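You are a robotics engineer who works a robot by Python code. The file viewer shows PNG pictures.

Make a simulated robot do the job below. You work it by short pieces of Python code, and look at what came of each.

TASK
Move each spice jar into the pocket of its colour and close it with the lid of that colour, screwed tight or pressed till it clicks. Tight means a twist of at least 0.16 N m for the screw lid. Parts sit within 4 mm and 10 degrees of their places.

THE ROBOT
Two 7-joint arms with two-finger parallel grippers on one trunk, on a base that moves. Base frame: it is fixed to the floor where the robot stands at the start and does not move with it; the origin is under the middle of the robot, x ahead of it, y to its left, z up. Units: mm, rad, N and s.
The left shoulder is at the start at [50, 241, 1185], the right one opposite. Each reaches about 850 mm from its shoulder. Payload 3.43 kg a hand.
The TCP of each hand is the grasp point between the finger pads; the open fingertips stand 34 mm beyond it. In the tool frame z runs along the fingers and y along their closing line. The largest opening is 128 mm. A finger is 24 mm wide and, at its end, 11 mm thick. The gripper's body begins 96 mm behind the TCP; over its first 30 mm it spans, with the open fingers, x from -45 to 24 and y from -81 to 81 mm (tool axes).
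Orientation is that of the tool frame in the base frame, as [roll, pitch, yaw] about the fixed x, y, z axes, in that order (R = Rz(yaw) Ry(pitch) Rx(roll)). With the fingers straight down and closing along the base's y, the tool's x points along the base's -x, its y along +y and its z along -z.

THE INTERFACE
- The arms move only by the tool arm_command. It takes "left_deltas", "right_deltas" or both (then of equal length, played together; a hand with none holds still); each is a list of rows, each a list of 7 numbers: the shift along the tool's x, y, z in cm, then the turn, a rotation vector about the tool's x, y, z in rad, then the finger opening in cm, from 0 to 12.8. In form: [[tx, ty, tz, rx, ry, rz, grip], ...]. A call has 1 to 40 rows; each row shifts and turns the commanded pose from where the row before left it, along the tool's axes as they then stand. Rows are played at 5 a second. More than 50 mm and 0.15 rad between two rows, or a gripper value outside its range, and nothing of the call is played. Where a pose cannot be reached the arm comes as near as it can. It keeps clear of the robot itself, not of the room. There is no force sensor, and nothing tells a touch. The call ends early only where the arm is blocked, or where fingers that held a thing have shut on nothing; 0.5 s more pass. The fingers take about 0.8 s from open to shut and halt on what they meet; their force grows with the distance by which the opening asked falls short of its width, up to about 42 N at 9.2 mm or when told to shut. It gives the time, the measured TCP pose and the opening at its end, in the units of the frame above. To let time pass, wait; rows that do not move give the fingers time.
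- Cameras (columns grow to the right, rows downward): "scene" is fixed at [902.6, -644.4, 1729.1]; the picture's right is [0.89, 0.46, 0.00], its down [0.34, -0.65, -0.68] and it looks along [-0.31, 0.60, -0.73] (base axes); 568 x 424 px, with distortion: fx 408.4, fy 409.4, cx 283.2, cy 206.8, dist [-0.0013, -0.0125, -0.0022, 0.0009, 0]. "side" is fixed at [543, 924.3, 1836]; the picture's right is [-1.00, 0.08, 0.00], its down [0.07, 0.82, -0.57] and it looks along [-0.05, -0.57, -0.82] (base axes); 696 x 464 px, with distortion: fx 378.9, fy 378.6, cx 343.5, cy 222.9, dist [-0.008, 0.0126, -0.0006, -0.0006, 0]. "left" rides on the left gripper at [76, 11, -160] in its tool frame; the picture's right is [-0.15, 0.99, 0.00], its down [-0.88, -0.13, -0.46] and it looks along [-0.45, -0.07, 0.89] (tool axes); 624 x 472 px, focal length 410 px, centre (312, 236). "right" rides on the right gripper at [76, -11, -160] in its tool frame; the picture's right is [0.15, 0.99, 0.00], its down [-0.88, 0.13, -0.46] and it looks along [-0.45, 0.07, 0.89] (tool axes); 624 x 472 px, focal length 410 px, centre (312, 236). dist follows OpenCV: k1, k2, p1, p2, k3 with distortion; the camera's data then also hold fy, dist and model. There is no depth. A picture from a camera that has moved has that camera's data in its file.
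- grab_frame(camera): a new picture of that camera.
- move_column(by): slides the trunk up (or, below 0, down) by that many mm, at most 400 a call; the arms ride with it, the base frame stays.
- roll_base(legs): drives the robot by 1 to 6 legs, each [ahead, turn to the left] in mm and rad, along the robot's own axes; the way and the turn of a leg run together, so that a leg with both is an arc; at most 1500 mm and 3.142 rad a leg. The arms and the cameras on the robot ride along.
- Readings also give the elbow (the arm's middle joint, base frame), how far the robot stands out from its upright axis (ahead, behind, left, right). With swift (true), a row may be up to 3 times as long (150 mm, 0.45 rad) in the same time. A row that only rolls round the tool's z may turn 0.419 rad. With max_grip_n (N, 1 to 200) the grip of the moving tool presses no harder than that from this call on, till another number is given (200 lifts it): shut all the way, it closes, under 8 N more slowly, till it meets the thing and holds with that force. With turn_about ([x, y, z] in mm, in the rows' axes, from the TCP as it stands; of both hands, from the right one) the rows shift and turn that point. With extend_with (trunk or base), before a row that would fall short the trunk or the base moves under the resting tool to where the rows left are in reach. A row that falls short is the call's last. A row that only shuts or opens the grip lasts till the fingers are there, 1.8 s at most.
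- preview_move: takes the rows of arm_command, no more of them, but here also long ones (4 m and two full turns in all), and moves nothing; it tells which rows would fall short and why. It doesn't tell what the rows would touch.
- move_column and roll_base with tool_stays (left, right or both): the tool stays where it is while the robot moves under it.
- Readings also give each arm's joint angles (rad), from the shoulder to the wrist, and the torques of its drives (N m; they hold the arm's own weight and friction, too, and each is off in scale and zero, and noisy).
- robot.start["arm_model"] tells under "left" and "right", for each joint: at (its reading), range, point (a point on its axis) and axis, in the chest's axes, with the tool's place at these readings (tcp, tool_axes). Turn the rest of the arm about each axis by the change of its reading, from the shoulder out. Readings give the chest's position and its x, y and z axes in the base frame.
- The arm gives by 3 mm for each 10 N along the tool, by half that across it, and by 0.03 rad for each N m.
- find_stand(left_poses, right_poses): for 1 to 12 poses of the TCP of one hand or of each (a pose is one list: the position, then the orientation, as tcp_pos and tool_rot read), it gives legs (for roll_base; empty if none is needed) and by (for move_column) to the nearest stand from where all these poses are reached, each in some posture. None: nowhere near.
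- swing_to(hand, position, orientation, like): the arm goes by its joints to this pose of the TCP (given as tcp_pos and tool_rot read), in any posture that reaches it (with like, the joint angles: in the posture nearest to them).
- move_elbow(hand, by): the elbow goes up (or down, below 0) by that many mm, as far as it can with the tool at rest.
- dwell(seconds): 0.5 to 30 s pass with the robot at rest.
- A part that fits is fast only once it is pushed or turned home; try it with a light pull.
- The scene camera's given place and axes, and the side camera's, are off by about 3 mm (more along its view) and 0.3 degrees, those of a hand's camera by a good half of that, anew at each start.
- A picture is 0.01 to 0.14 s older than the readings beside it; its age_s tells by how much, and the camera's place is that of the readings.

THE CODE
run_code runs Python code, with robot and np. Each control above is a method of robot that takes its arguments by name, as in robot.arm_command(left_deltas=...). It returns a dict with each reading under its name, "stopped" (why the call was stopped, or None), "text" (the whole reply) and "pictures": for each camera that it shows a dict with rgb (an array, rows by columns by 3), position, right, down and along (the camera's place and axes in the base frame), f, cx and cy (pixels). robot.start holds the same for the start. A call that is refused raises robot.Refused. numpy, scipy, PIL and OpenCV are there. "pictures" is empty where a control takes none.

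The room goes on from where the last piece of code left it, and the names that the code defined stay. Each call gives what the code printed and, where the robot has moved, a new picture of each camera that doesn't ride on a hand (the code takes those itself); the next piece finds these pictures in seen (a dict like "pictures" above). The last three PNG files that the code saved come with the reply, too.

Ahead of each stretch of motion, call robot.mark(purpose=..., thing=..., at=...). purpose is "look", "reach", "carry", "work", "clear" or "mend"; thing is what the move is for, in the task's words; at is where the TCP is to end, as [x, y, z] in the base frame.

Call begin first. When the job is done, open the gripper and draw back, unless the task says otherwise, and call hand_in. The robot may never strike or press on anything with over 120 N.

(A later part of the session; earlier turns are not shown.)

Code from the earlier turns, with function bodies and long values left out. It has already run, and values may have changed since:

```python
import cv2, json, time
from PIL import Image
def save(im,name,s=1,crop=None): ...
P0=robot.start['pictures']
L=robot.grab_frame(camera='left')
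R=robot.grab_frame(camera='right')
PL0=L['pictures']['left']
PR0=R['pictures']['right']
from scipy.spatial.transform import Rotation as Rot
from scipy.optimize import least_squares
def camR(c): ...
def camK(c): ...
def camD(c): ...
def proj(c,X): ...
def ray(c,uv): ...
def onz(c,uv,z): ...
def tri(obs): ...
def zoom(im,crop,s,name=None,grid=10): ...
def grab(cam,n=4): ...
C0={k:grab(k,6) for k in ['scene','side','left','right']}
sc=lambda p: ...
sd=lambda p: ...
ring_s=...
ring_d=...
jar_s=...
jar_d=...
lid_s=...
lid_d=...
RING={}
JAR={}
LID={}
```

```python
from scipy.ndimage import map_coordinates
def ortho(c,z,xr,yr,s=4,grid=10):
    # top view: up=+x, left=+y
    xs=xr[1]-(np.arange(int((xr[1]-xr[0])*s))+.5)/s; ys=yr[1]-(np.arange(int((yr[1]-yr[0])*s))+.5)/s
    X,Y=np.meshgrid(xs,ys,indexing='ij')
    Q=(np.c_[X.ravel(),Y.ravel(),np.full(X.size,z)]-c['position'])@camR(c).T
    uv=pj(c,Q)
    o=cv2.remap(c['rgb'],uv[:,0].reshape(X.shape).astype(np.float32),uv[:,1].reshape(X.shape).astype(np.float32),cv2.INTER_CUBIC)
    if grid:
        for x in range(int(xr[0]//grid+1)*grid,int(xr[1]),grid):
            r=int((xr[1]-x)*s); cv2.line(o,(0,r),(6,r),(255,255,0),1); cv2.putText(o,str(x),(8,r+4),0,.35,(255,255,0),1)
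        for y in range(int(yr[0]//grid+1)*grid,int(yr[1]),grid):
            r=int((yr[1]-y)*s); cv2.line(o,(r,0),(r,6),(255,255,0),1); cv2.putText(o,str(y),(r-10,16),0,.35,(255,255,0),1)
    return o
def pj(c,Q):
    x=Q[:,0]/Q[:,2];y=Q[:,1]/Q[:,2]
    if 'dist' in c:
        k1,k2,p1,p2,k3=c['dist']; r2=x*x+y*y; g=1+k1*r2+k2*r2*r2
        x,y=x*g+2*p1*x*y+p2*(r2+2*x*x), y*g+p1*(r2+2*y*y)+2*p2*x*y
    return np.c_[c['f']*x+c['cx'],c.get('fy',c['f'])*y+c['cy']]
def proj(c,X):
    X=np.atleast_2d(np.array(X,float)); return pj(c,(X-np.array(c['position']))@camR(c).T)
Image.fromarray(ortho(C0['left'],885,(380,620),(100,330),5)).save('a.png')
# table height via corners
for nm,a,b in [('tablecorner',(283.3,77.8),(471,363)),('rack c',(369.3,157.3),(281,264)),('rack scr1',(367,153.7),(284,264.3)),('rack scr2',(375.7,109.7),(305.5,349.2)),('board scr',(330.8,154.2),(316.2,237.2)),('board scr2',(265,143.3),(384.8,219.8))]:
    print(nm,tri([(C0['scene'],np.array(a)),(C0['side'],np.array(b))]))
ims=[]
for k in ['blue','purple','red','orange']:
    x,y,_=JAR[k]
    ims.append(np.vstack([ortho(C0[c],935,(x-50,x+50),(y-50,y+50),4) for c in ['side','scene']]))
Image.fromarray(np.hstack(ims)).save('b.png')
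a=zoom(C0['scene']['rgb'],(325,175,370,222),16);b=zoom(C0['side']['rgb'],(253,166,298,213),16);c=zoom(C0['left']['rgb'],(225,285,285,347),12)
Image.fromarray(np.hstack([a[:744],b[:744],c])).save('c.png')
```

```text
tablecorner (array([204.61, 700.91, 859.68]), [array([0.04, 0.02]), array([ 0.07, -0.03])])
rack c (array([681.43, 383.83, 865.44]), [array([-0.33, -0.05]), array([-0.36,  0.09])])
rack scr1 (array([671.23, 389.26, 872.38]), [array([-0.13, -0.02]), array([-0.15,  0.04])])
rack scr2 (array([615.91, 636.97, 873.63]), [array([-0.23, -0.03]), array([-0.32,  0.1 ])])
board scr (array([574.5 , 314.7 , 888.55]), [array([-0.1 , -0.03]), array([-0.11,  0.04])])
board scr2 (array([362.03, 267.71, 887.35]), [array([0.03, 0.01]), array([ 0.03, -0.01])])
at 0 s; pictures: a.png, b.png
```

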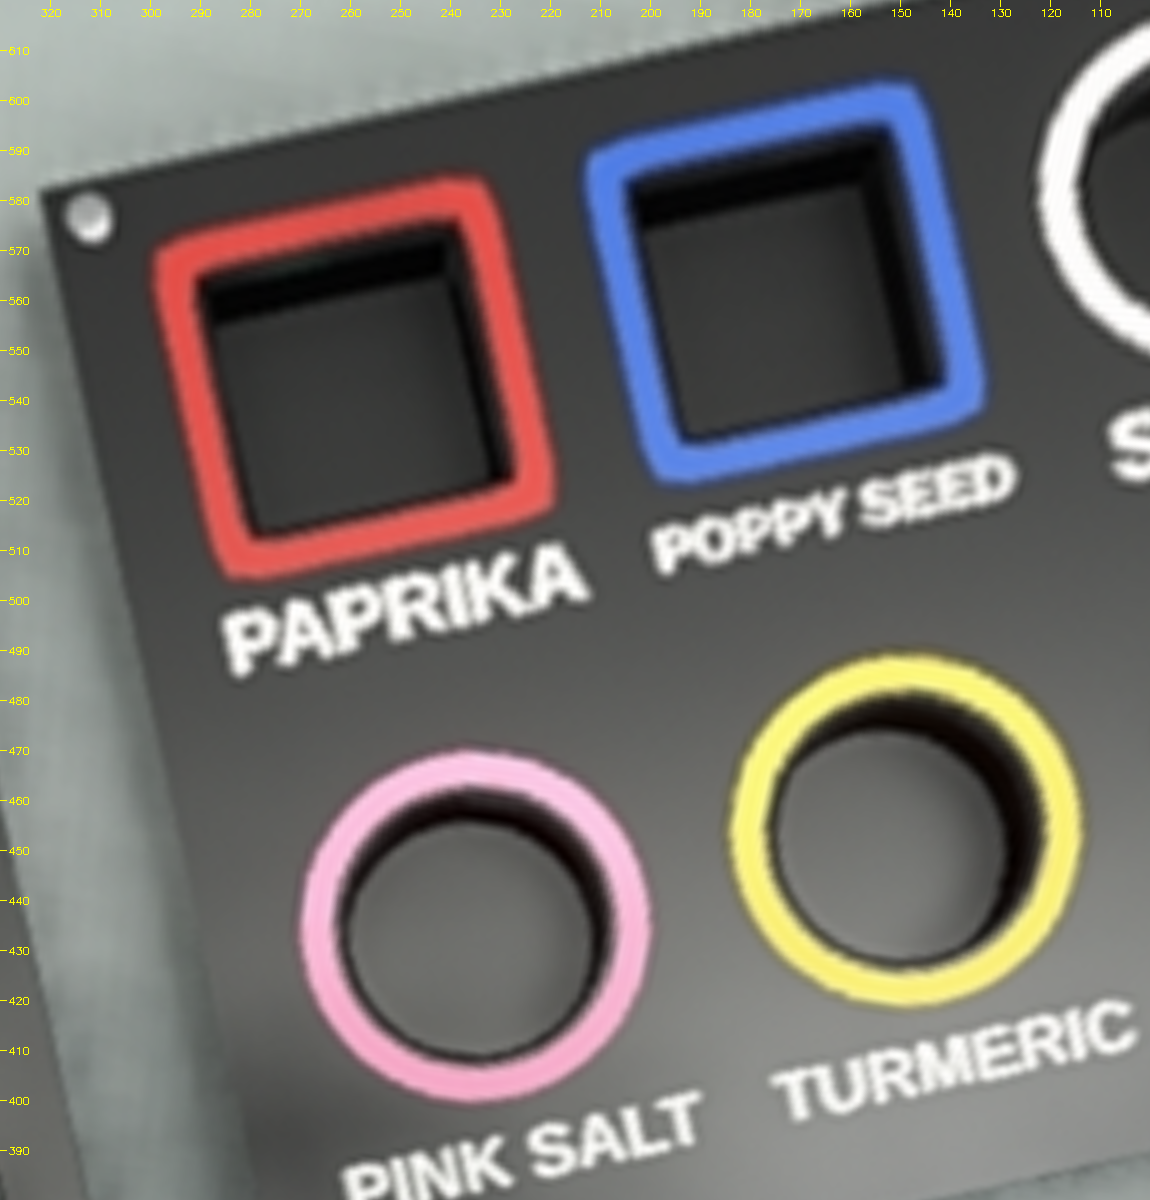

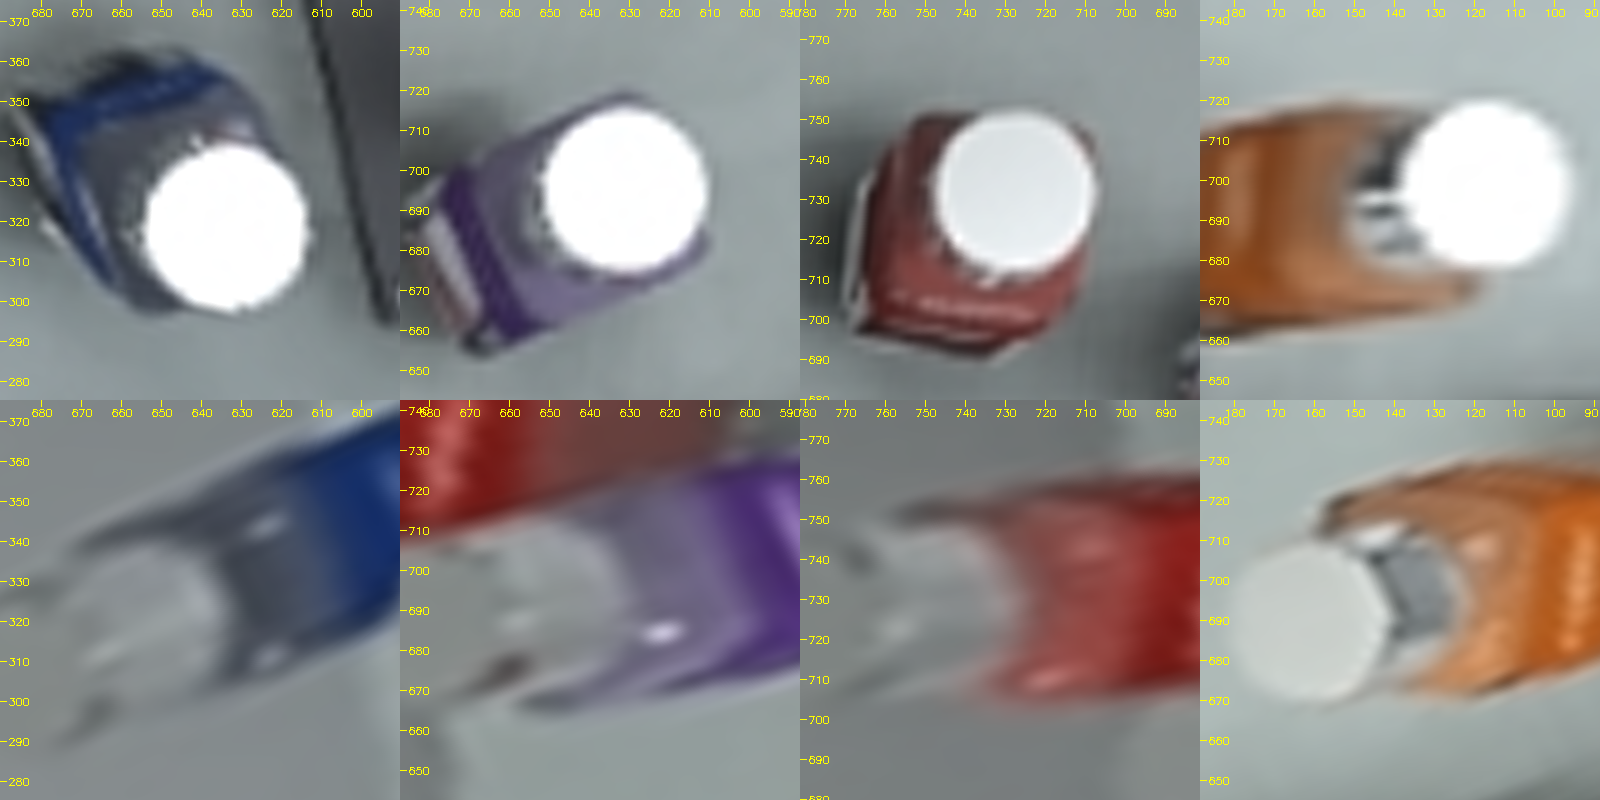

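```python
def drawpl(o,c,X,crop,s,col=(255,0,0),closed=True):
    p=(proj(c,X)-np.array(crop[:2])+.5)*s
    cv2.polylines(o,[np.round(p*16).astype(np.int32)],closed,col,1,cv2.LINE_AA,4)
cr=(0,0,280,360);o=zoom(C0['scene']['rgb'],cr,4,grid=20)
cr2=(340,0,600,330);o2=zoom(C0['side']['rgb'],cr2,4,grid=20)
for oo,c,crr in [(o,C0['scene'],cr),(o2,C0['side'],cr2)]:
    drawpl(oo,c,[[0,0,0],[0,0,1185]],crr,4)
    for z,col in [(860,(255,0,0)),(0,(0,255,0))]:
        drawpl(oo,c,[[150,150,z],[150,-150,z],[-150,-150,z],[-150,150,z]],crr,4,col)
Image.fromarray(o).save('a.png');Image.fromarray(o2).save('b.png')
print(onz(C0['scene'],[(118,405),(283.3,77.8),(200,243)],860))
print(onz(C0['side'],[(329,71),(471,363)],860))
print(onz(C0['right'],[(185,187),(420,172)],860))
dn=[np.pi,0,np.pi]
print(robot.find_stand(right_poses=[[822,-316,898]+dn,[792,-179,898]+dn,[543,263,990]+dn,[434,238,990]+dn])['text'])
print(robot.find_stand(left_poses=[[730,731,930]+dn])['text'])
print(robot.find_stand(left_poses=[[693,637,930]+dn,[620,-81,930]+dn])['text'])
```

```text
[[ 487.74 -565.89  860.  ]
 [ 204.63  700.49  860.  ]
 [ 395.88 -152.29  860.  ]]
[[ 484.57 -555.73  860.  ]
 [ 204.93  701.05  860.  ]]
[[ 418.9  -263.9   860.  ]
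 [ 352.85   39.49  860.  ]]
legs: [[0.0, -0.464], [167.7, 0.0], [0.0, 1.511]]
by: 0.0
legs: [[0.0, 1.374], [382.4, 0.0], [0.0, -2.421]]
by: -100.0
legs: [[0.0, 1.25], [237.2, 0.0], [0.0, -2.297]]
by: 0.0
at 0 s; pictures: scene, side, a.png, b.png
```

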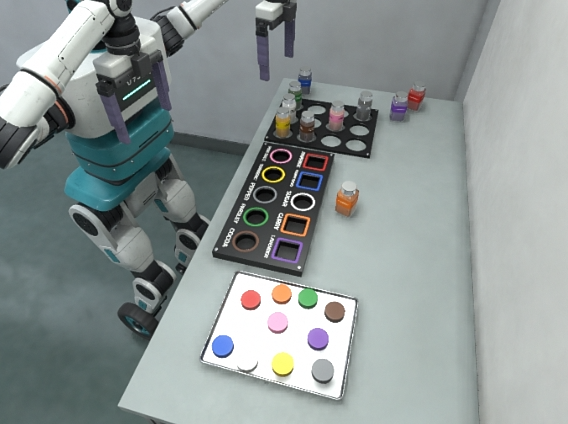

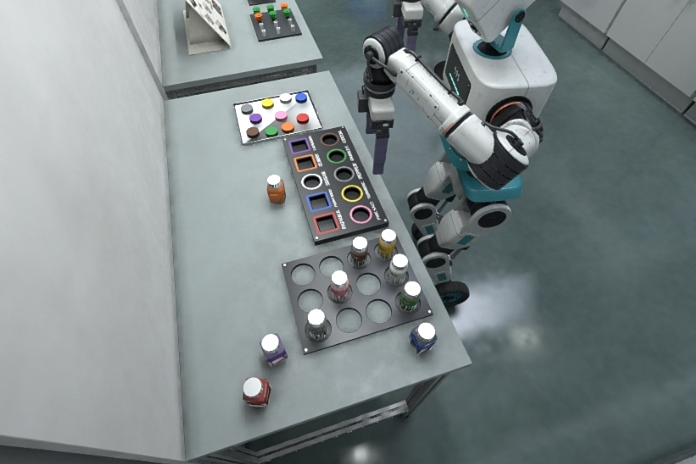

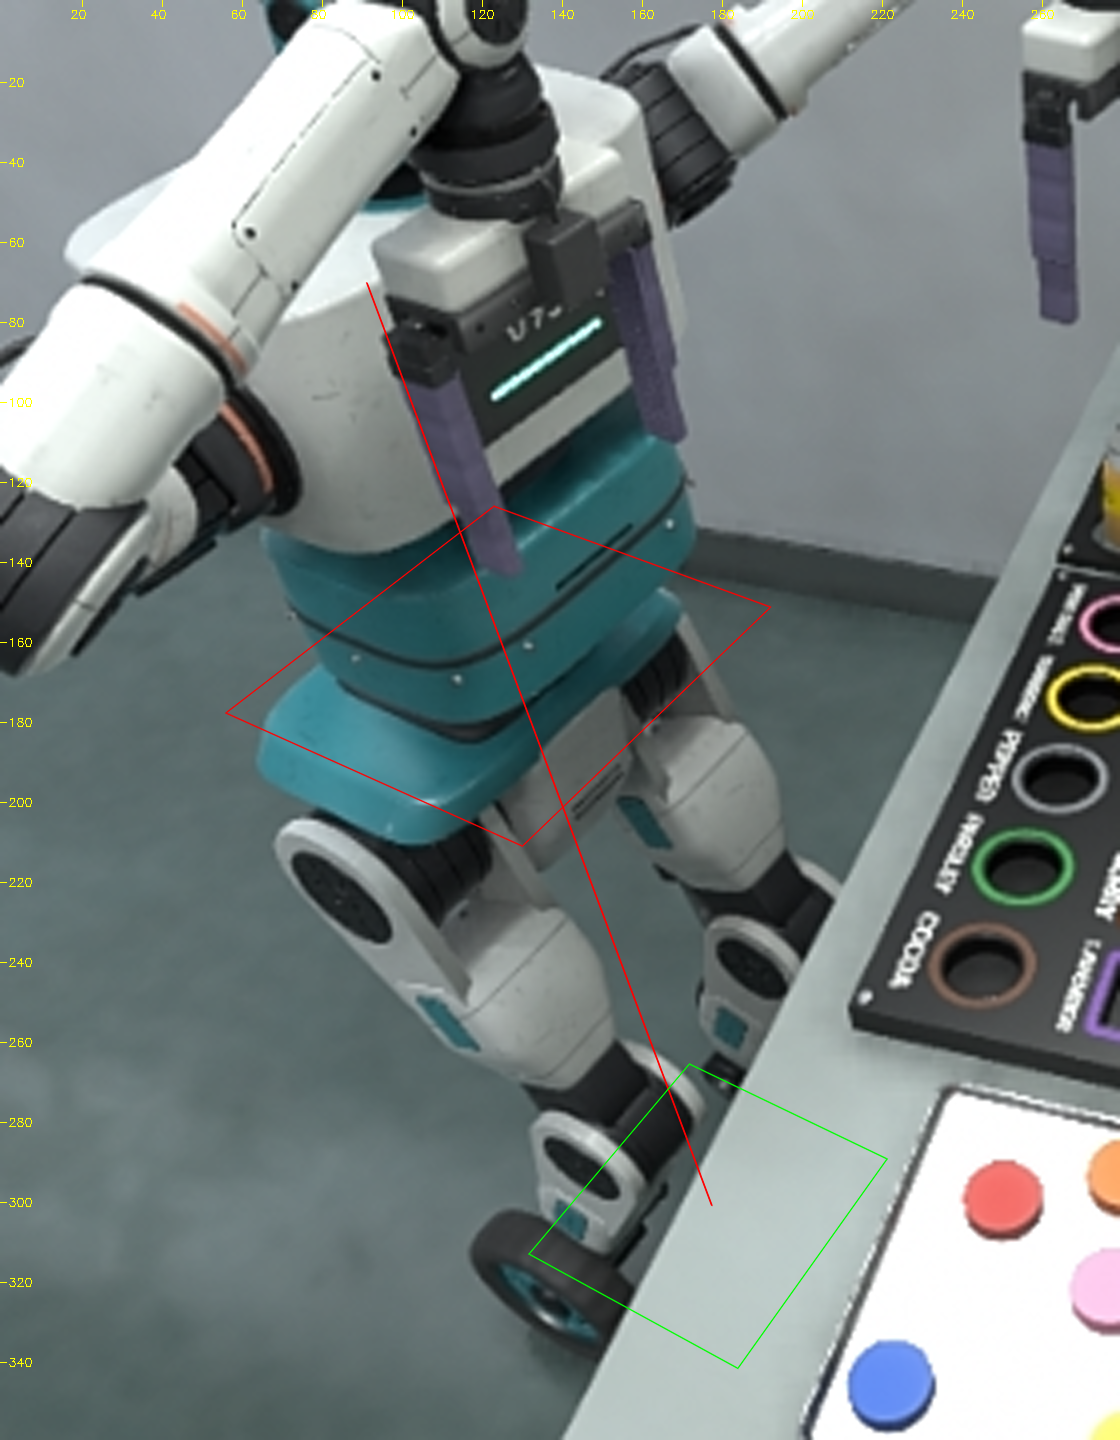

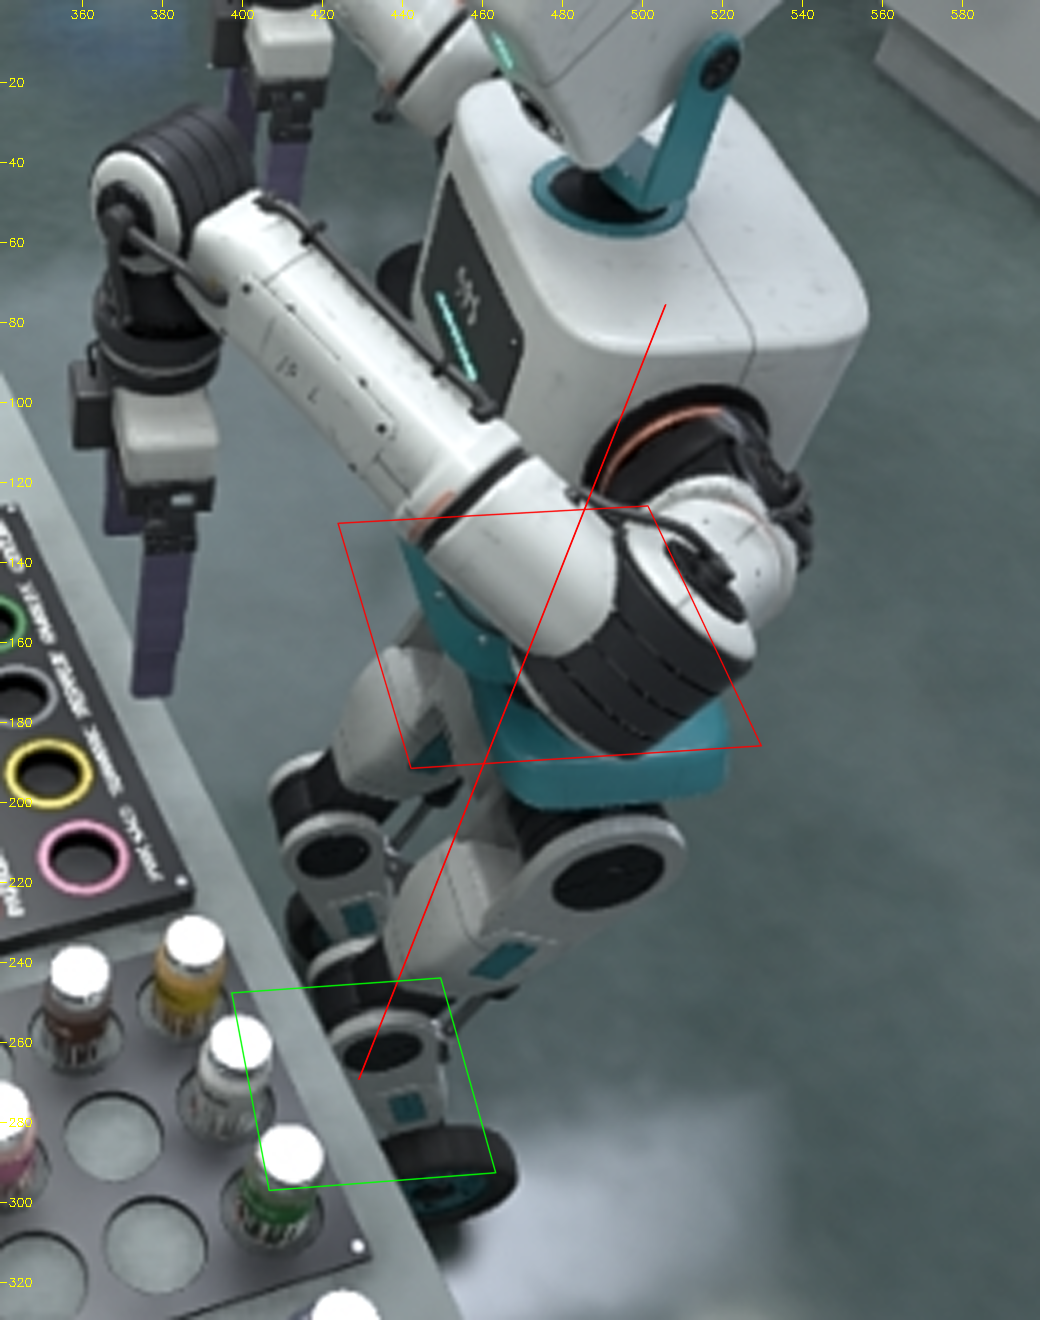

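```python
def circ(c,r,n=72):
    t=np.arange(n)*2*np.pi/n; N=np.c_[np.cos(t),np.sin(t),0*t]; return np.array(c)+r*N,N
def squ(c,h,yaw,n=16,fr=0.75):
    P=[];N=[]
    for k in range(4):
        a=yaw+k*np.pi/2; nn=np.array([np.cos(a),np.sin(a),0]); tt=np.array([-nn[1],nn[0],0])
        for s in np.linspace(-fr,fr,n): P.append(np.array(c)+h*nn+s*h*tt); N.append(nn)
    return np.array(P),np.array(N)
def samp(im,p):
    sh=p.shape[:-1]; q=p.reshape(-1,2)
    return np.stack([map_coordinates(im[...,k],[q[:,1],q[:,0]],order=1,mode='nearest') for k in range(3)],-1).reshape(sh+(3,))
def imn(c,P,N):
    p=proj(c,P); T=np.cross([0,0,1.],N); t=proj(c,P+0.2*T)-p; n=np.c_[t[:,1],-t[:,0]]; n/=np.linalg.norm(n,axis=1)[:,None]
    m=(proj(c,P+0.2*N)-p)/0.2; sg=np.sign((m*n).sum(1)); n*=sg[:,None]
    return p,n,(m*n).sum(1)
def fitfeat(c,curves,search=5,mask=None,thr=8):
    # curves: list of (P,N,pol); pol +1: brighter inside, -1: brighter outside, 0: any. returns pixel shift, radius changes (mm)
    im=cv2.GaussianBlur(c['rgb'].astype(np.float32),(0,0),0.6); H,W=im.shape[:2]
    ps=[];ns=[];ms=[];pol=[];idx=[]
    for i,(P,N,pl) in enumerate(curves):
        p,n,m=imn(c,P,N); ps.append(p);ns.append(n);ms.append(m);pol+= [pl]*len(p); idx+=[i]*len(p)
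    p=np.vstack(ps);n=np.vstack(ns);m=np.hstack(ms);pol=np.array(pol);idx=np.array(idx);tot=len(p)
    ok=(p[:,0]>4)&(p[:,0]<W-5)&(p[:,1]>4)&(p[:,1]<H-5)
    if mask is not None: ok[ok]&=~mask[p[ok,1].round().astype(int),p[ok,0].round().astype(int)]
    if ok.sum()<0.35*tot: return None
    p,n,m,pol,idx=p[ok],n[ok],m[ok],pol[ok],idx[ok]
    def g(q):
        d=samp(im,q-0.6*n)-samp(im,q+0.6*n); a=np.linalg.norm(d,axis=-1)
        return np.where(pol==0,a,a*np.sign(d.sum(-1))*pol)
    r=np.arange(-search,search+.01,0.5 if search<=6 else 1.); S=np.array([(a,b) for a in r for b in r])
    G=g(p[None]+S[:,None]); sco=np.sign(G)*np.sqrt(np.abs(G)); s=S[sco.sum(1).argmax()].copy()
    dr=np.zeros(len(curves))
    for w in (2.5,1.5):
        q=p+s+n*(m*dr[idx])[:,None]; o=np.arange(-w,w+.01,.125)
        G=g(q[None]+o[:,None,None]*n[None]); j=G.argmax(0); st=G.max(0)
        Wt=np.clip(G-0.7*st,0,None)*(np.abs(o[:,None]-o[j])<1.2); e=(Wt*o[:,None]).sum(0)/(Wt.sum(0)+1e-9)
        good=(st>max(thr,0.25*np.median(st)))&(j>0)&(j<len(o)-1)
        if good.sum()<0.3*tot: return None
        A=np.c_[n,np.eye(len(curves))[idx]*m[:,None]][good]; b=e[good]; wt=np.ones(len(b))
        for it in range(10):
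            x=np.linalg.solve((A*wt[:,None]).T@A+1e-3*np.eye(A.shape[1]),(A*wt[:,None]).T@b); res=b-A@x; wt=1/(1+(res/0.35)**2)
        E=(q+n*e[:,None])[good]
        s+=x[:2]; dr+=x[2:]
    inl=np.abs(res)<0.7
    return dict(s=s,dr=dr,frac=inl.sum()/tot,rms=res[inl].std(),E=E[inl],idx=idx[good][inl])
BY=np.radians(12.5)
SQ=['red','blue','orange','purple']
def ringcurves(k,X):
    if k in SQ: return [squ(X,34.5,BY)+(1,),squ(X,27.3,BY)+(-1,)]
    return [circ(X,35)+(1,),circ(X,27.8)+(-1,)]
def handmask(c,h):
    im=cv2.GaussianBlur(c['rgb'],(0,0),1.5).astype(int); R_,G_,B_=im[...,0],im[...,1],im[...,2]
    m=((B_-G_>7)&(B_-R_>5)&(R_-G_>-3)&(B_-G_<0.42*B_)&(B_<150)).astype(np.uint8)
    m=cv2.morphologyEx(m,cv2.MORPH_OPEN,np.ones((11,11),np.uint8))
    yy,xx=np.mgrid[:472,:624]
    m|=(yy>(368-xx*72/624 if h=='left' else 296+xx*72/624)).astype(np.uint8)
    return cv2.dilate(m,np.ones((11,11),np.uint8))>0
OBS=[] # frame id, kind, key, pixel
FR={k:C0[k] for k in C0}
for k in FR: FR[k]['cam']=k
vis={}
for f,c in FR.items():
    mask=handmask(c,f) if f in('left','right') else None
    o=cv2.resize(c['rgb'],None,fx=3,fy=3,interpolation=cv2.INTER_CUBIC)
    for kind,D in [('ring',RING),('jar',JAR),('lid',LID)]:
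        for k,X in D.items():
            cv_=ringcurves(k,X) if kind=='ring' else [circ(X,19.5 if kind=='jar' else 23.5)+(0,)]
            r=fitfeat(c,cv_,5 if mask is not None else 1,mask)
            if r is None: continue
            print(f,kind,k,r['s'],r['dr'],round(r['frac'],2),round(r['rms'],2))
            OBS.append(dict(f=f,kind=kind,k=k,uv=proj(c,X)[0]+r['s'],frac=r['frac'],rms=r['rms']))
            for e in r['E']: cv2.circle(o,tuple(np.round((e+.5)*3-.5).astype(int)),1,(255,0,0),-1)
    vis[f]=o
Image.fromarray(vis['left']).save('a.png');Image.fromarray(np.hstack([vis['scene'][150:1200,570:1320],vis['side'][210:1260,660:1350]])).save('b.png')
```

```text
scene ring pink [0.09 0.12] [ 0.69 -1.1 ] 1.0 0.17
scene ring yellow [-0.06 -0.  ] [ 0.68 -0.66] 1.0 0.13
scene ring grey [ 0.08 -0.03] [ 0.37 -0.45] 0.98 0.17
scene ring green [0.   0.11] [ 0.08 -0.43] 0.97 0.15
scene ring brown [ 0.07 -0.04] [-0.01 -0.61] 0.96 0.18
scene ring red [0.33 0.13] [ 0.99 -0.31] 0.88 0.17
scene ring blue [ 0.35 -0.29] [ 1.12 -0.02] 0.88 0.14
scene ring white [-0.11 -0.06] [ 0.52 -0.46] 1.0 0.13
scene ring orange [ 0.09 -0.27] [0.7  0.37] 1.0 0.18
scene ring purple [ 0.06 -0.07] [0.73 0.12] 0.93 0.21
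scene jar yellow [ 0.15 -0.26] [3.85] 0.61 0.35
scene jar white [-0.28 -0.74] [1.08] 0.53 0.21
scene jar green [ 0.17 -0.39] [2.56] 0.83 0.22
scene jar brown [-0.1  -0.19] [0.37] 0.75 0.27
scene jar pink [ 0.55 -0.63] [0.39] 0.74 0.26
scene jar grey [ 0.74 -2.08] [6.22] 0.61 0.27
scene jar blue [ 0.28 -0.79] [1.85] 0.49 0.21
scene jar purple [ 0.64 -1.26] [1.96] 0.74 0.19
scene jar red [-0.81  2.6 ] [0.2] 0.83 0.22
scene jar orange [ 0.15 -0.12] [-0.37] 1.0 0.18
scene lid red [0.18 1.45] [2.02] 0.79 0.34
scene lid orange [0.12 1.35] [1.37] 0.69 0.34
scene lid green [1.67 0.41] [2.65] 0.44 0.36
scene lid brown [0.54 1.12] [2.09] 0.78 0.37
scene lid pink [ 0.24 -0.17] [-0.41] 0.78 0.2
scene lid purple [0.4  1.48] [2.01] 0.78 0.33
scene lid blue [0.05 1.21] [1.68] 0.82 0.34
scene lid white [0.18 0.24] [-1.96] 0.42 0.11
scene lid yellow [0.54 0.49] [-0.34] 0.82 0.14
scene lid grey [0.72 0.45] [0.] 0.72 0.24
side ring pink [ 0.01 -0.04] [ 0.28 -0.79] 1.0 0.11
side ring yellow [ 0.04 -0.26] [ 0.38 -0.98] 1.0 0.12
side ring grey [0.08 0.09] [ 0.4  -1.27] 1.0 0.14
side ring green [-0.01 -0.08] [ 0.59 -1.42] 1.0 0.15
side ring brown [-0.02 -0.02] [ 0.89 -1.99] 0.97 0.16
side ring red [-0.22 -0.32] [ 1.12 -0.25] 1.0 0.19
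side ring blue [-0.05 -0.2 ] [ 1.34 -0.55] 1.0 0.2
side ring white [ 0.33 -0.14] [ 0.45 -1.29] 1.0 0.13
side ring orange [ 0.16 -0.12] [ 1.05 -0.56] 1.0 0.2
side ring purple [0.18 0.06] [ 1.27 -1.21] 1.0 0.26
side jar yellow [ 0.39 -0.62] [0.58] 1.0 0.11
side jar white [ 0.22 -0.61] [0.76] 1.0 0.11
side jar green [ 0.27 -0.35] [0.69] 1.0 0.12
side jar brown [ 0.26 -0.68] [0.64] 1.0 0.17
side jar pink [ 0.18 -0.18] [0.83] 1.0 0.14
side jar grey [0.51 0.29] [0.73] 1.0 0.13
side jar blue [0.71 0.12] [0.45] 1.0 0.13
side jar purple [0.45 0.06] [0.32] 1.0 0.09
side jar red [0.92 0.12] [0.12] 1.0 0.1
side jar orange [ 0.13 -0.5 ] [0.79] 1.0 0.12
side lid red [-0.   -0.38] [-0.58] 0.85 0.19
side lid orange [ 0.18 -0.34] [-0.53] 1.0 0.2
side lid green [-0.8  -0.11] [1.86] 0.72 0.24
side lid brown [ 0.05 -0.39] [-0.51] 0.88 0.11
side lid pink [-0.12 -0.55] [-0.68] 0.96 0.16
side lid purple [0.19 0.41] [1.3] 0.58 0.28
side lid blue [ 0.02 -0.1 ] [10.95] 0.6 0.36
side lid white [ 0.06 -0.76] [0.96] 0.83 0.25
side lid yellow [-0.18 -0.14] [-0.49] 0.67 0.24
side lid grey [-0.08 -1.14] [2.72] 0.47 0.29
left ring pink [-2.86  0.64] [-0.34  0.02] 1.0 0.11
left ring yellow [-3.13  0.78] [-0.19  0.09] 1.0 0.13
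left ring grey [-2.41  0.43] [-0.37  0.02] 0.77 0.22
left ring green [-3.13  0.89] [-0.25 -0.21] 1.0 0.25
left ring brown [-3.23  1.01] [-0.3  -0.73] 0.9 0.2
left ring red [-3.33  1.46] [0.45 0.64] 1.0 0.08
left ring blue [-2.66  1.36] [0.46 0.75] 1.0 0.09
left ring white [-3.2   0.43] [0.26 0.13] 0.78 0.12
left jar yellow [-3.55 -0.06] [0.47] 1.0 0.15
left jar white [-1.69  0.82] [0.36] 0.6 0.31
left jar brown [-3.73  0.78] [0.37] 0.78 0.17
left jar pink [-1.36  0.95] [0.35] 0.51 0.28
right ring pink [-0.01 -0.15] [0.23 0.27] 0.71 0.14
right ring grey [0.31 0.31] [0.13 0.37] 0.78 0.08
right ring green [-0.36  0.78] [0.08 0.25] 1.0 0.09
right ring brown [-0.15  1.14] [-0.11  0.17] 1.0 0.12
right ring blue [0.72 1.37] [0.83 0.74] 0.48 0.12
right ring white [0.18 0.43] [ 0.61 -0.14] 0.77 0.1
right ring orange [0.39 1.33] [0.91 0.84] 0.56 0.11
right ring purple [0.01 1.24] [0.67 0.66] 0.35 0.11
right lid red [-0.9   2.27] [0.09] 0.6 0.22
at 0 s; pictures: a.png, b.png
```

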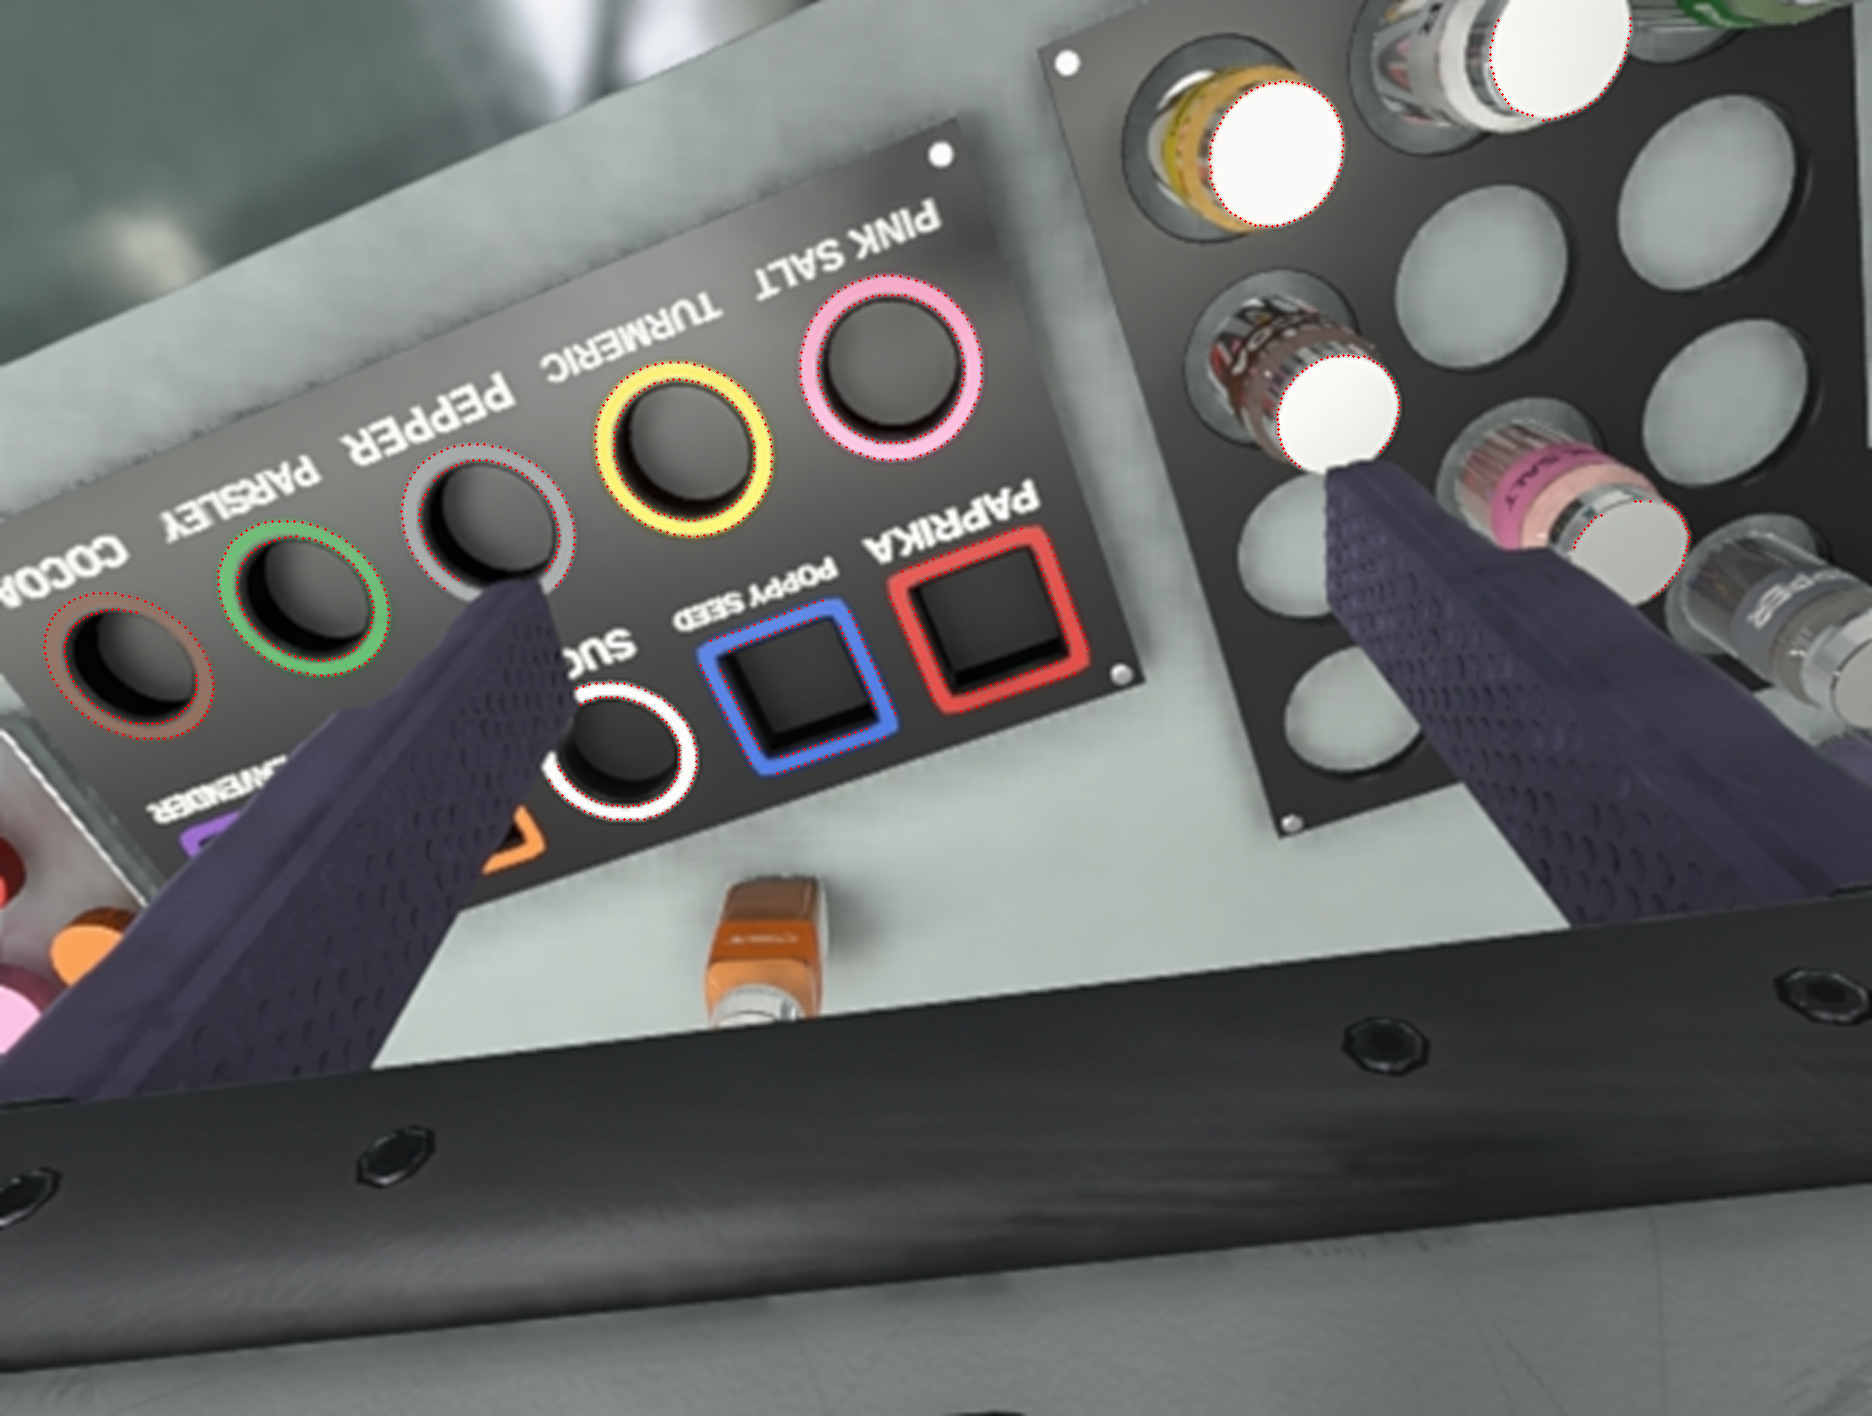

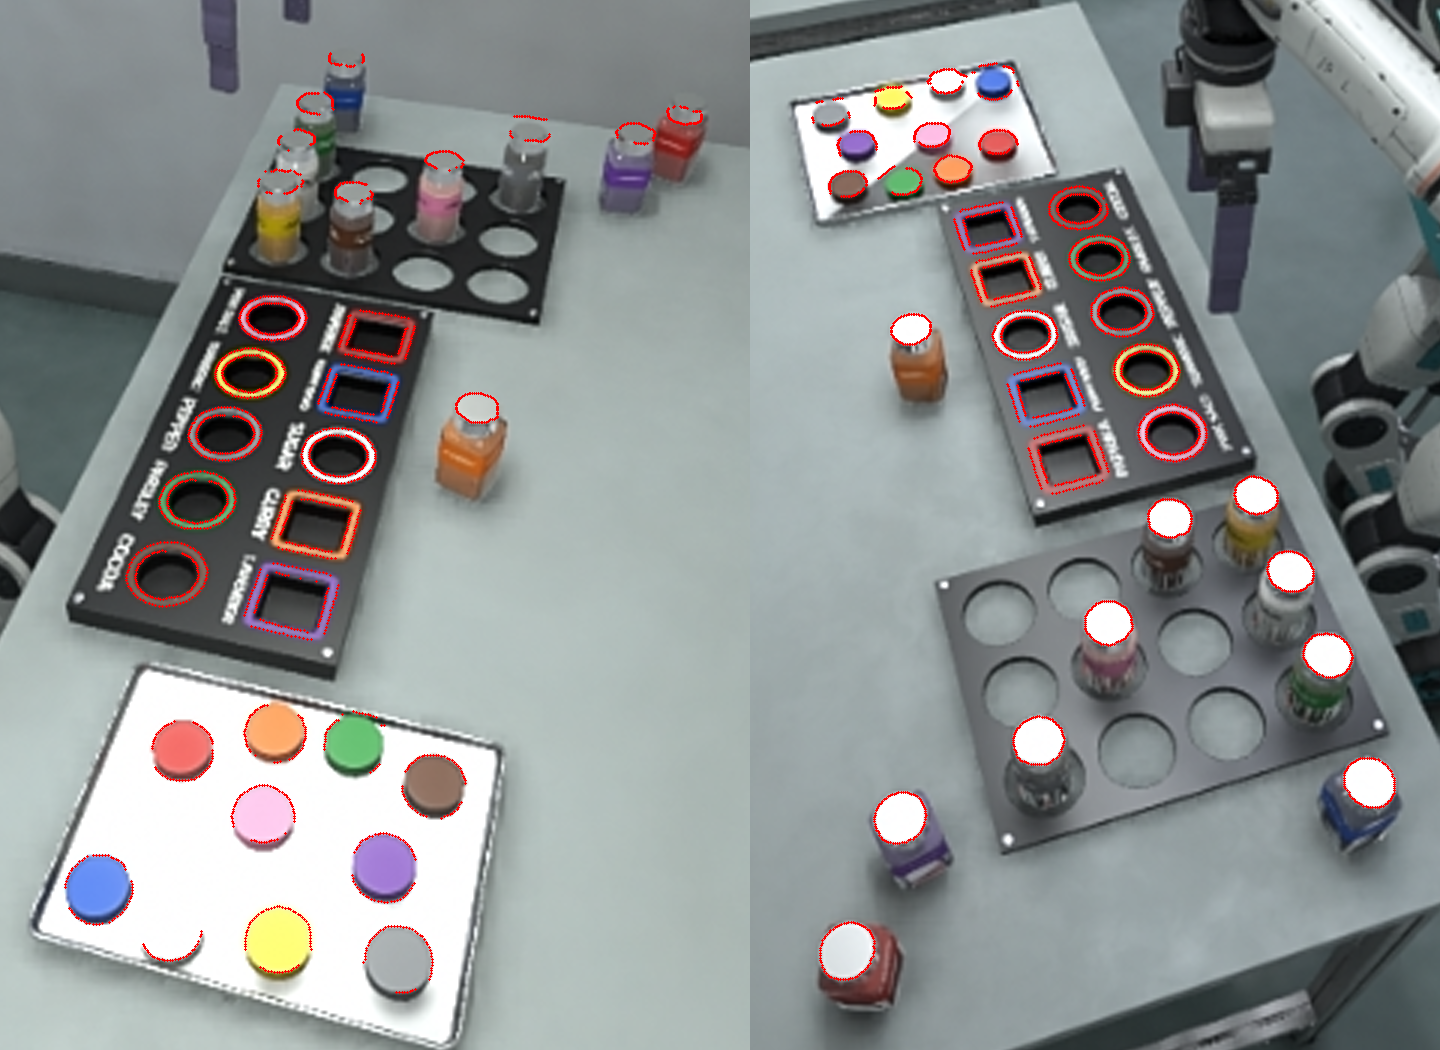

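```python
def rpy2R(r): return Rot.from_euler('xyz',r).as_matrix()
def rv(v): return Rot.from_rotvec(v).as_matrix()
def lg(R): return Rot.from_matrix(R).as_rotvec()
def mk(sg):
    a=np.array([-0.4516,-0.0672*sg,0.8897]);a/=np.linalg.norm(a); r=np.array([-0.1472*sg,0.9891,0]); r-=a*(a@r); r/=np.linalg.norm(r)
    return np.array([75.9,11.3*sg,-160.]),np.array([r,np.cross(a,r),a])
MNT0={'left':mk(1),'right':mk(-1)}
def toolprior(c,rd,h):
    t,M=MNT0[h]; R1=camR(c).T@M; R2=rpy2R(rd[h+'_tool_rot']); R=R1@rv(lg(R1.T@R2)/2)
    p=(np.array(c['position'])-R@t+np.array(rd[h+'_tcp_pos']))/2
    return p,R
for h in('left','right'): FR[h]['tool']=toolprior(FR[h],robot.start,h)
def setpose(c,p,M):
    d=dict(c); d['position']=p; d['right'],d['down'],d['along']=M; return d
GRID=dict(pink=(0,2),yellow=(0,1),grey=(0,0),green=(0,-1),brown=(0,-2),red=(1,2),blue=(1,1),white=(1,0),orange=(1,-1),purple=(1,-2))
PAR={'board':np.array([472.5,66,885,12.5,88,112.]),'jz':np.array([956.]),'lz':np.array([876.])}
for k in JAR: PAR['jar'+k]=JAR[k][:2].copy(); PAR['lid'+k]=LID[k][:2].copy()
for k in ['scene','side','left','right']: PAR['cam'+k]=np.zeros(6)
def pt(P,kind,k):
    if kind=='ring':
        b=P['board'];a=np.radians(b[3]);i,j=GRID[k]
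        return np.array([b[0]+i*b[5]*np.cos(a)-j*b[4]*np.sin(a),b[1]+i*b[5]*np.sin(a)+j*b[4]*np.cos(a),b[2]])
    return np.r_[P[kind+k],P[{'jar':'jz','lid':'lz','top':'tz'}[kind]]]
def mount(P,h):
    t,M=MNT0[h]; e=P['cam'+h]; return t+e[:3],rv(e[3:]*1e-3)@M
def camof(P,c,f=None):
    h=c['cam']; e=P['cam'+h]
    if h in('scene','side'): return setpose(c,np.array(c['position'])+e[:3],rv(e[3:]*1e-3)@camR(c))
    p,R=c['tool']; d=P.get('fr'+str(f),np.zeros(6)); p=p+d[:3]; R=R@rv(d[3:]*1e-3); t,M=mount(P,h)
    return setpose(c,p+R@t,M@R.T)
OBS=[o for o in OBS if o['kind']=='ring' or (o['kind']=='jar' and (o['f']!='scene' or o['k'] in('orange','brown')) and o['frac']>0.7)]
for o in OBS: o['sig']=0.15 if o['frac']>0.85 else 0.4
for k in LID:
    OBS.append(dict(f='scene',kind='lid',k=k,uv=sc(lid_s[k]),sig=0.4 if k!='white' else 1)); OBS.append(dict(f='side',kind='lid',k=k,uv=sd(lid_d[k]),sig=0.4))
EXTRA=[]
def BA(verbose=True):
    for f,c in FR.items():
        if 'tool' in c and 'fr'+f not in PAR: PAR['fr'+f]=np.zeros(6)
    ks=list(PAR); sz=np.cumsum([0]+[len(PAR[k]) for k in ks])
    un=lambda x:{k:x[sz[i]:sz[i+1]] for i,k in enumerate(ks)}
    byf={f:[o for o in OBS if o['f']==f] for f in FR}
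    def res(x):
        P=un(x);r=[]
        for f,os_ in byf.items():
            if not os_: continue
            c=camof(P,FR[f],f); e=proj(c,[pt(P,o['kind'],o['k']) for o in os_])-np.array([o['uv'] for o in os_])
            for o,ee in zip(os_,e): o['res']=ee
            r.append((e/np.array([o['sig'] for o in os_])[:,None]).ravel())
        for k in ks:
            if k in('camscene','camside'): r.append(P[k]/np.array([3,3,3,4,4,4]))
            elif k[:3]=='cam': r.append(P[k]/np.array([1.5,1.5,1.8,2.3,2.3,2.3]))
            elif k[:2]=='fr': r.append(P[k]/np.array([.4,.4,.4,.6,.6,.6]))
        for g in EXTRA: r.append(np.atleast_1d(g(P)))
        return np.concatenate(r)
    s=least_squares(res,np.concatenate([PAR[k] for k in ks]),loss='soft_l1',f_scale=2,x_scale=1.,diff_step=None)
    res(s.x); PAR.update(un(s.x)); cov=np.linalg.pinv(s.jac.T@s.jac); SD=un(np.sqrt(np.diag(cov)))
    if verbose:
        print('cost',s.cost,len(s.fun))
        for k in ks:
            if verbose==2 or k[:3] not in('jar','lid','top'): print(k,PAR[k],'+-',SD[k])
        print([(o['f'],o['kind'],o['k'],o['res']) for o in OBS if np.abs(o['res']).max()>3*o['sig']])
BA(2)
AM=robot.start['arm_model']
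def fk(h,q,full=False):
    m=AM[h]; R=np.eye(3);t=np.zeros(3);pts=[];ax=[]
    for i in range(7):
        a=np.array(m['axis'][i]);a/=np.linalg.norm(a);p=np.array(m['point'][i]); pts.append(R@p+t);ax.append(R@a)
        Ri=rv(a*(q[i]-m['at'][i])); t=t+R@(p-Ri@p); R=R@Ri
    P=R@np.array(m['tcp'])+t; T=R@np.array(m['tool_axes']).T
    return (P,T,np.array(pts),np.array(ax)) if full else (P,T)
for e in [0.035,0.2,0.35,0.5,0.7,1,2,2.3,2.51]:
    q=np.array(AM['left']['at']);q[3]=e;P,T,pts,ax=fk('left',q,True);print(e,np.linalg.norm(pts[5]-pts[1]))
```

```text
cost 8.01867479807876 176
board [473.24  64.24 886.58  12.56  88.03 112.  ] +- [1.23 1.15 1.92 0.08 0.21 0.29]
jz [959.45] +- [1.77]
lz [879.5] +- [2.08]
jaryellow [374.12 365.98] +- [1.21 1.31]
lidyellow [ 743.01 -343.48] +- [1.79 1.76]
jarwhite [355.9  447.82] +- [1.34 1.48]
lidwhite [ 672.7  -371.78] +- [2.12 2.33]
jargreen [337.76 529.94] +- [1.39 1.57]
lidgreen [ 724.06 -178.25] +- [1.72 1.74]
jarbrown [455.98 384.24] +- [1.26 1.35]
lidbrown [ 793.29 -181.51] +- [1.79 1.71]
jarpink [519.37 484.41] +- [1.35 1.49]
lidpink [ 689.85 -265.21] +- [1.72 1.7 ]
jargrey [583.09 584.84] +- [1.45 1.62]
lidgrey [ 823.06 -317.55] +- [1.86 1.76]
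jarblue [325.   640.46] +- [1.46 1.72]
lidblue [ 610.47 -368.8 ] +- [1.73 1.76]
jarpurple [691.97 637.87] +- [1.62 1.73]
lidpurple [ 786.33 -258.67] +- [1.8  1.72]
jarred [727.57 731.99] +- [1.75 1.9 ]
lidred [ 606.64 -243.65] +- [1.68 1.67]
jarorange [695.51 135.3 ] +- [1.42 1.31]
lidorange [ 664.21 -196.68] +- [1.68 1.67]
camscene [-1.53  0.63 -1.14  0.59 -0.35 -0.33] +- [2.31 2.27 2.24 1.66 1.79 1.92]
camside [-0.96  1.09  1.   -1.99  1.85 -0.97] +- [2.13 2.3  2.38 1.73 1.75 1.81]
camleft [-0.2   0.25 -0.13 -0.18 -1.96  0.52] +- [1.18 1.2  1.33 1.86 1.62 1.47]
camright [-0.41 -0.69  0.08 -0.43  1.05 -1.45] +- [1.23 1.25 1.38 1.89 1.83 1.56]
frleft [ 0.01  0.02  0.01 -0.09  0.   -0.08] +- [0.39 0.39 0.4  0.59 0.59 0.59]
frright [ 0.03 -0.05 -0.    0.01  0.04  0.11] +- [0.4  0.4  0.4  0.59 0.6  0.59]
[]
0.035 610.5122414709994
0.2 610.8625152425877
0.35 607.5755582466911
0.5 600.8735115326299
0.7 586.6930129763282
1 554.4947484757049
2 363.38649288475676
2.3 285.8999018708005
2.51 227.74970959950974
at 0 s; pictures: none, as the robot has not moved
```

```python
D0=np.diag([-1.,1,-1]); rad=np.radians
def RR(a): return rv([0,0,rad(a[0])])@rv([0,-rad(a[1]),0])@rv([rad(a[2]),0,0])@D0
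def ang(R):
    e=Rot.from_matrix(R@D0).as_euler('ZYX',degrees=True); return np.array([e[0],-e[1],e[2]])
CMD={'left':np.array([414.9,256.5,1204.9,0,0,0.]),'right':np.array([282.1,-114.5,1214.3,0,0,0.])}
GR={'left':128.,'right':128.}; LAST=robot.start; LOG=[]
def W(p,a=None,g=None,r=0,v=42): return dict(p=np.array(p,float),a=a,g=g,r=r,v=v)
def plan(h,wps,acc=16.,wmax=0.135,start=None,g0=None):
    S=[(CMD[h] if start is None else start).copy()];G=[];g=GR[h] if g0 is None else g0
    for w in wps:
        a=S[-1][3:] if w['a'] is None else np.r_[np.atleast_1d(w['a']),0,0][:3]
        S.append(np.r_[w['p'],a]); g=g if w['g'] is None else w['g']; G.append(g)
    pts=[S[0]];seg=[0]
    for i in range(1,len(S)):
        r=wps[i-1]['r'] if i<len(S)-1 else 0; a=pts[-1]
        if r>0:
            l0=np.linalg.norm((S[i]-S[i-1])[:3]);l1=np.linalg.norm((S[i+1]-S[i])[:3]); rem=np.linalg.norm((S[i]-a)[:3])
            r0,r1=(r,r) if 'r2' not in wps[i-1] else (r,wps[i-1]['r2'])
            A=S[i]+(S[i-1]-S[i])*min(r0,rem)/l0; B=S[i]+(S[i+1]-S[i])*min(r1/l1,0.5 if i<len(S)-2 else 1)
        else: A=S[i]
        for t in np.linspace(0,1,101)[1:]: pts.append(a+(A-a)*t);seg.append(i-1)
        if r>0:
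            for t in np.linspace(0,1,61)[1:]: pts.append((1-t)**2*A+2*t*(1-t)*S[i]+t*t*B);seg.append(i-1 if t<.5 else i)
    pts=np.array(pts);seg=np.array(seg); d=np.diff(pts,axis=0)
    vv=np.array([w['v'] for w in wps],float)[seg]
    ds=np.maximum(np.linalg.norm(d[:,:3],axis=1),rad(np.linalg.norm(d[:,3:],axis=1))*42/wmax)+1e-9
    v=vv.copy();v[0]=v[-1]=2
    for i in range(1,len(v)): v[i]=min(v[i],np.sqrt(v[i-1]**2+2*acc*ds[i-1]))
    for i in range(len(v)-2,-1,-1): v[i]=min(v[i],np.sqrt(v[i+1]**2+2*acc*ds[i]))
    T=np.r_[0,np.cumsum(ds*2/(v[1:]+v[:-1]))]; n=max(1,int(np.ceil(T[-1])))
    ts=np.arange(1,n+1)/n*T[-1]
    Q=np.array([np.interp(ts,T,pts[:,k]) for k in range(6)]).T
    return Q,[G[seg[min(np.searchsorted(T,t),len(T)-1)]] for t in ts]
def torows(h,Q,G):
    rows=[];p=CMD[h][:3];R=RR(CMD[h][3:])
    for q,g in zip(Q,G):
        R2=RR(q[3:]); rows.append([float(x) for x in np.r_[R.T@(q[:3]-p)/10,lg(R.T@R2),g/10]]); p=q[:3];R=R2
    return rows
def report(h,r):
    p=np.array(r[h+'_tcp_pos']);a=ang(rpy2R(r[h+'_tool_rot'])); e=np.r_[p,a]-CMD[h]; e[3]=(e[3]+180)%360-180
    print(h,'t',r['time'],'stop',r['stopped'],'cmd',CMD[h],'err',e,'w',r[h+'_gripper_width'],'\n   q',r[h+'_joint angles'],'tq',r[h+'_joint torques'],'chest',r['chest position'])
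    LOG.append((h,CMD[h].copy(),e,{k:v for k,v in r.items() if k!='pictures'})); return e
def play(h,Q,G,**kw):
    global LAST
    for i in range(0,len(Q),40):
        q,g=Q[i:i+40],G[i:i+40]
        r=robot.arm_command(**{h+'_deltas':torows(h,q,g)},**kw); LAST=r; CMD[h]=np.array(q[-1],float);GR[h]=g[-1]
        report(h,r)
        if r['stopped']: print(r['text']); raise RuntimeError('stopped')
    return r
def go(h,wps,**kw): return play(h,*plan(h,wps),**kw)
def prev(h,wps):
    Q,G=plan(h,wps); t=robot.preview_move(**{h+'_deltas':torows(h,Q,G)[:40]})['text']; print(len(Q),'rows:',t); return t
def shot(h,name,n=4):
    c=grab(h,n); c['cam']=h; c['tool']=toolprior(c,LAST,h); c['cmd']=CMD[h].copy(); SH[name]=c; return c
SH={}
x,y=PAR['jaryellow']
wp=[W([x,y,1090],25,66,r=70),W([x,y,1018],25)]
prev('left',wp)
robot.mark(purpose='reach',thing='yellow spice jar',at=[x,y,938])
r=go('left',wp); print(r['text'], r['pictures'].keys())
c=shot('left','y1'); zoom(c['rgb'],(0,0,624,400),3,'a.png',20)
```

```text
8 rows: every row is in reach
left t 2.1 stop None cmd [ 374.12  365.98 1018.     25.      0.      0.  ] err [ 0.58  1.42  0.9  -0.04  0.11 -0.03] w 66.3 
   q [2.122, 1.344, -1.95, 2.035, 1.749, -1.66, 1.112] tq [8.88, -4.84, 6.12, -1.77, 0.07, -0.03, -0.05] chest [0.5, -0.2, 1184.6]
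time: 2.1
left_tcp_pos: [374.7, 367.4, 1018.9]
left_tool_rot: [-3.141, 0.002, -2.706]
left_gripper_width: 66.3
left_joint angles: [2.122, 1.344, -1.95, 2.035, 1.749, -1.66, 1.112]
left_joint torques: [8.88, -4.84, 6.12, -1.77, 0.07, -0.03, -0.05]
left_elbow: [131.5, 537.1, 1223.4]
right_tcp_pos: [282.2, -114.3, 1214.1]
right_tool_rot: [-3.141, 0.0, -3.141]
right_gripper_width: 128.1
right_joint angles: [2.143, 0.574, -1.248, 1.955, -0.843, 1.913, -1.546]
right_joint torques: [8.86, -1.14, 3.76, -2.05, -0.05, -0.22, 0.19]
right_elbow: [275.1, -394.6, 1337.5]
left joints allow a turn about the tool's z of: [4.014, -1.92]
trunk travel left (down, up): [-356.0, 45.0]
robot x, y, heading: [-3.4, 4.0, 0.001]
stands out: [423.0, 280.0, 604.0, 459.0]
chest position: [0.5, -0.2, 1184.6]
chest axes: [[1.0, 0.0, 0.0], [0.0, 1.0, 0.0], [0.0, 0.0, 1.0]] dict_keys([])
at 2 s; pictures: scene, side, a.png
```

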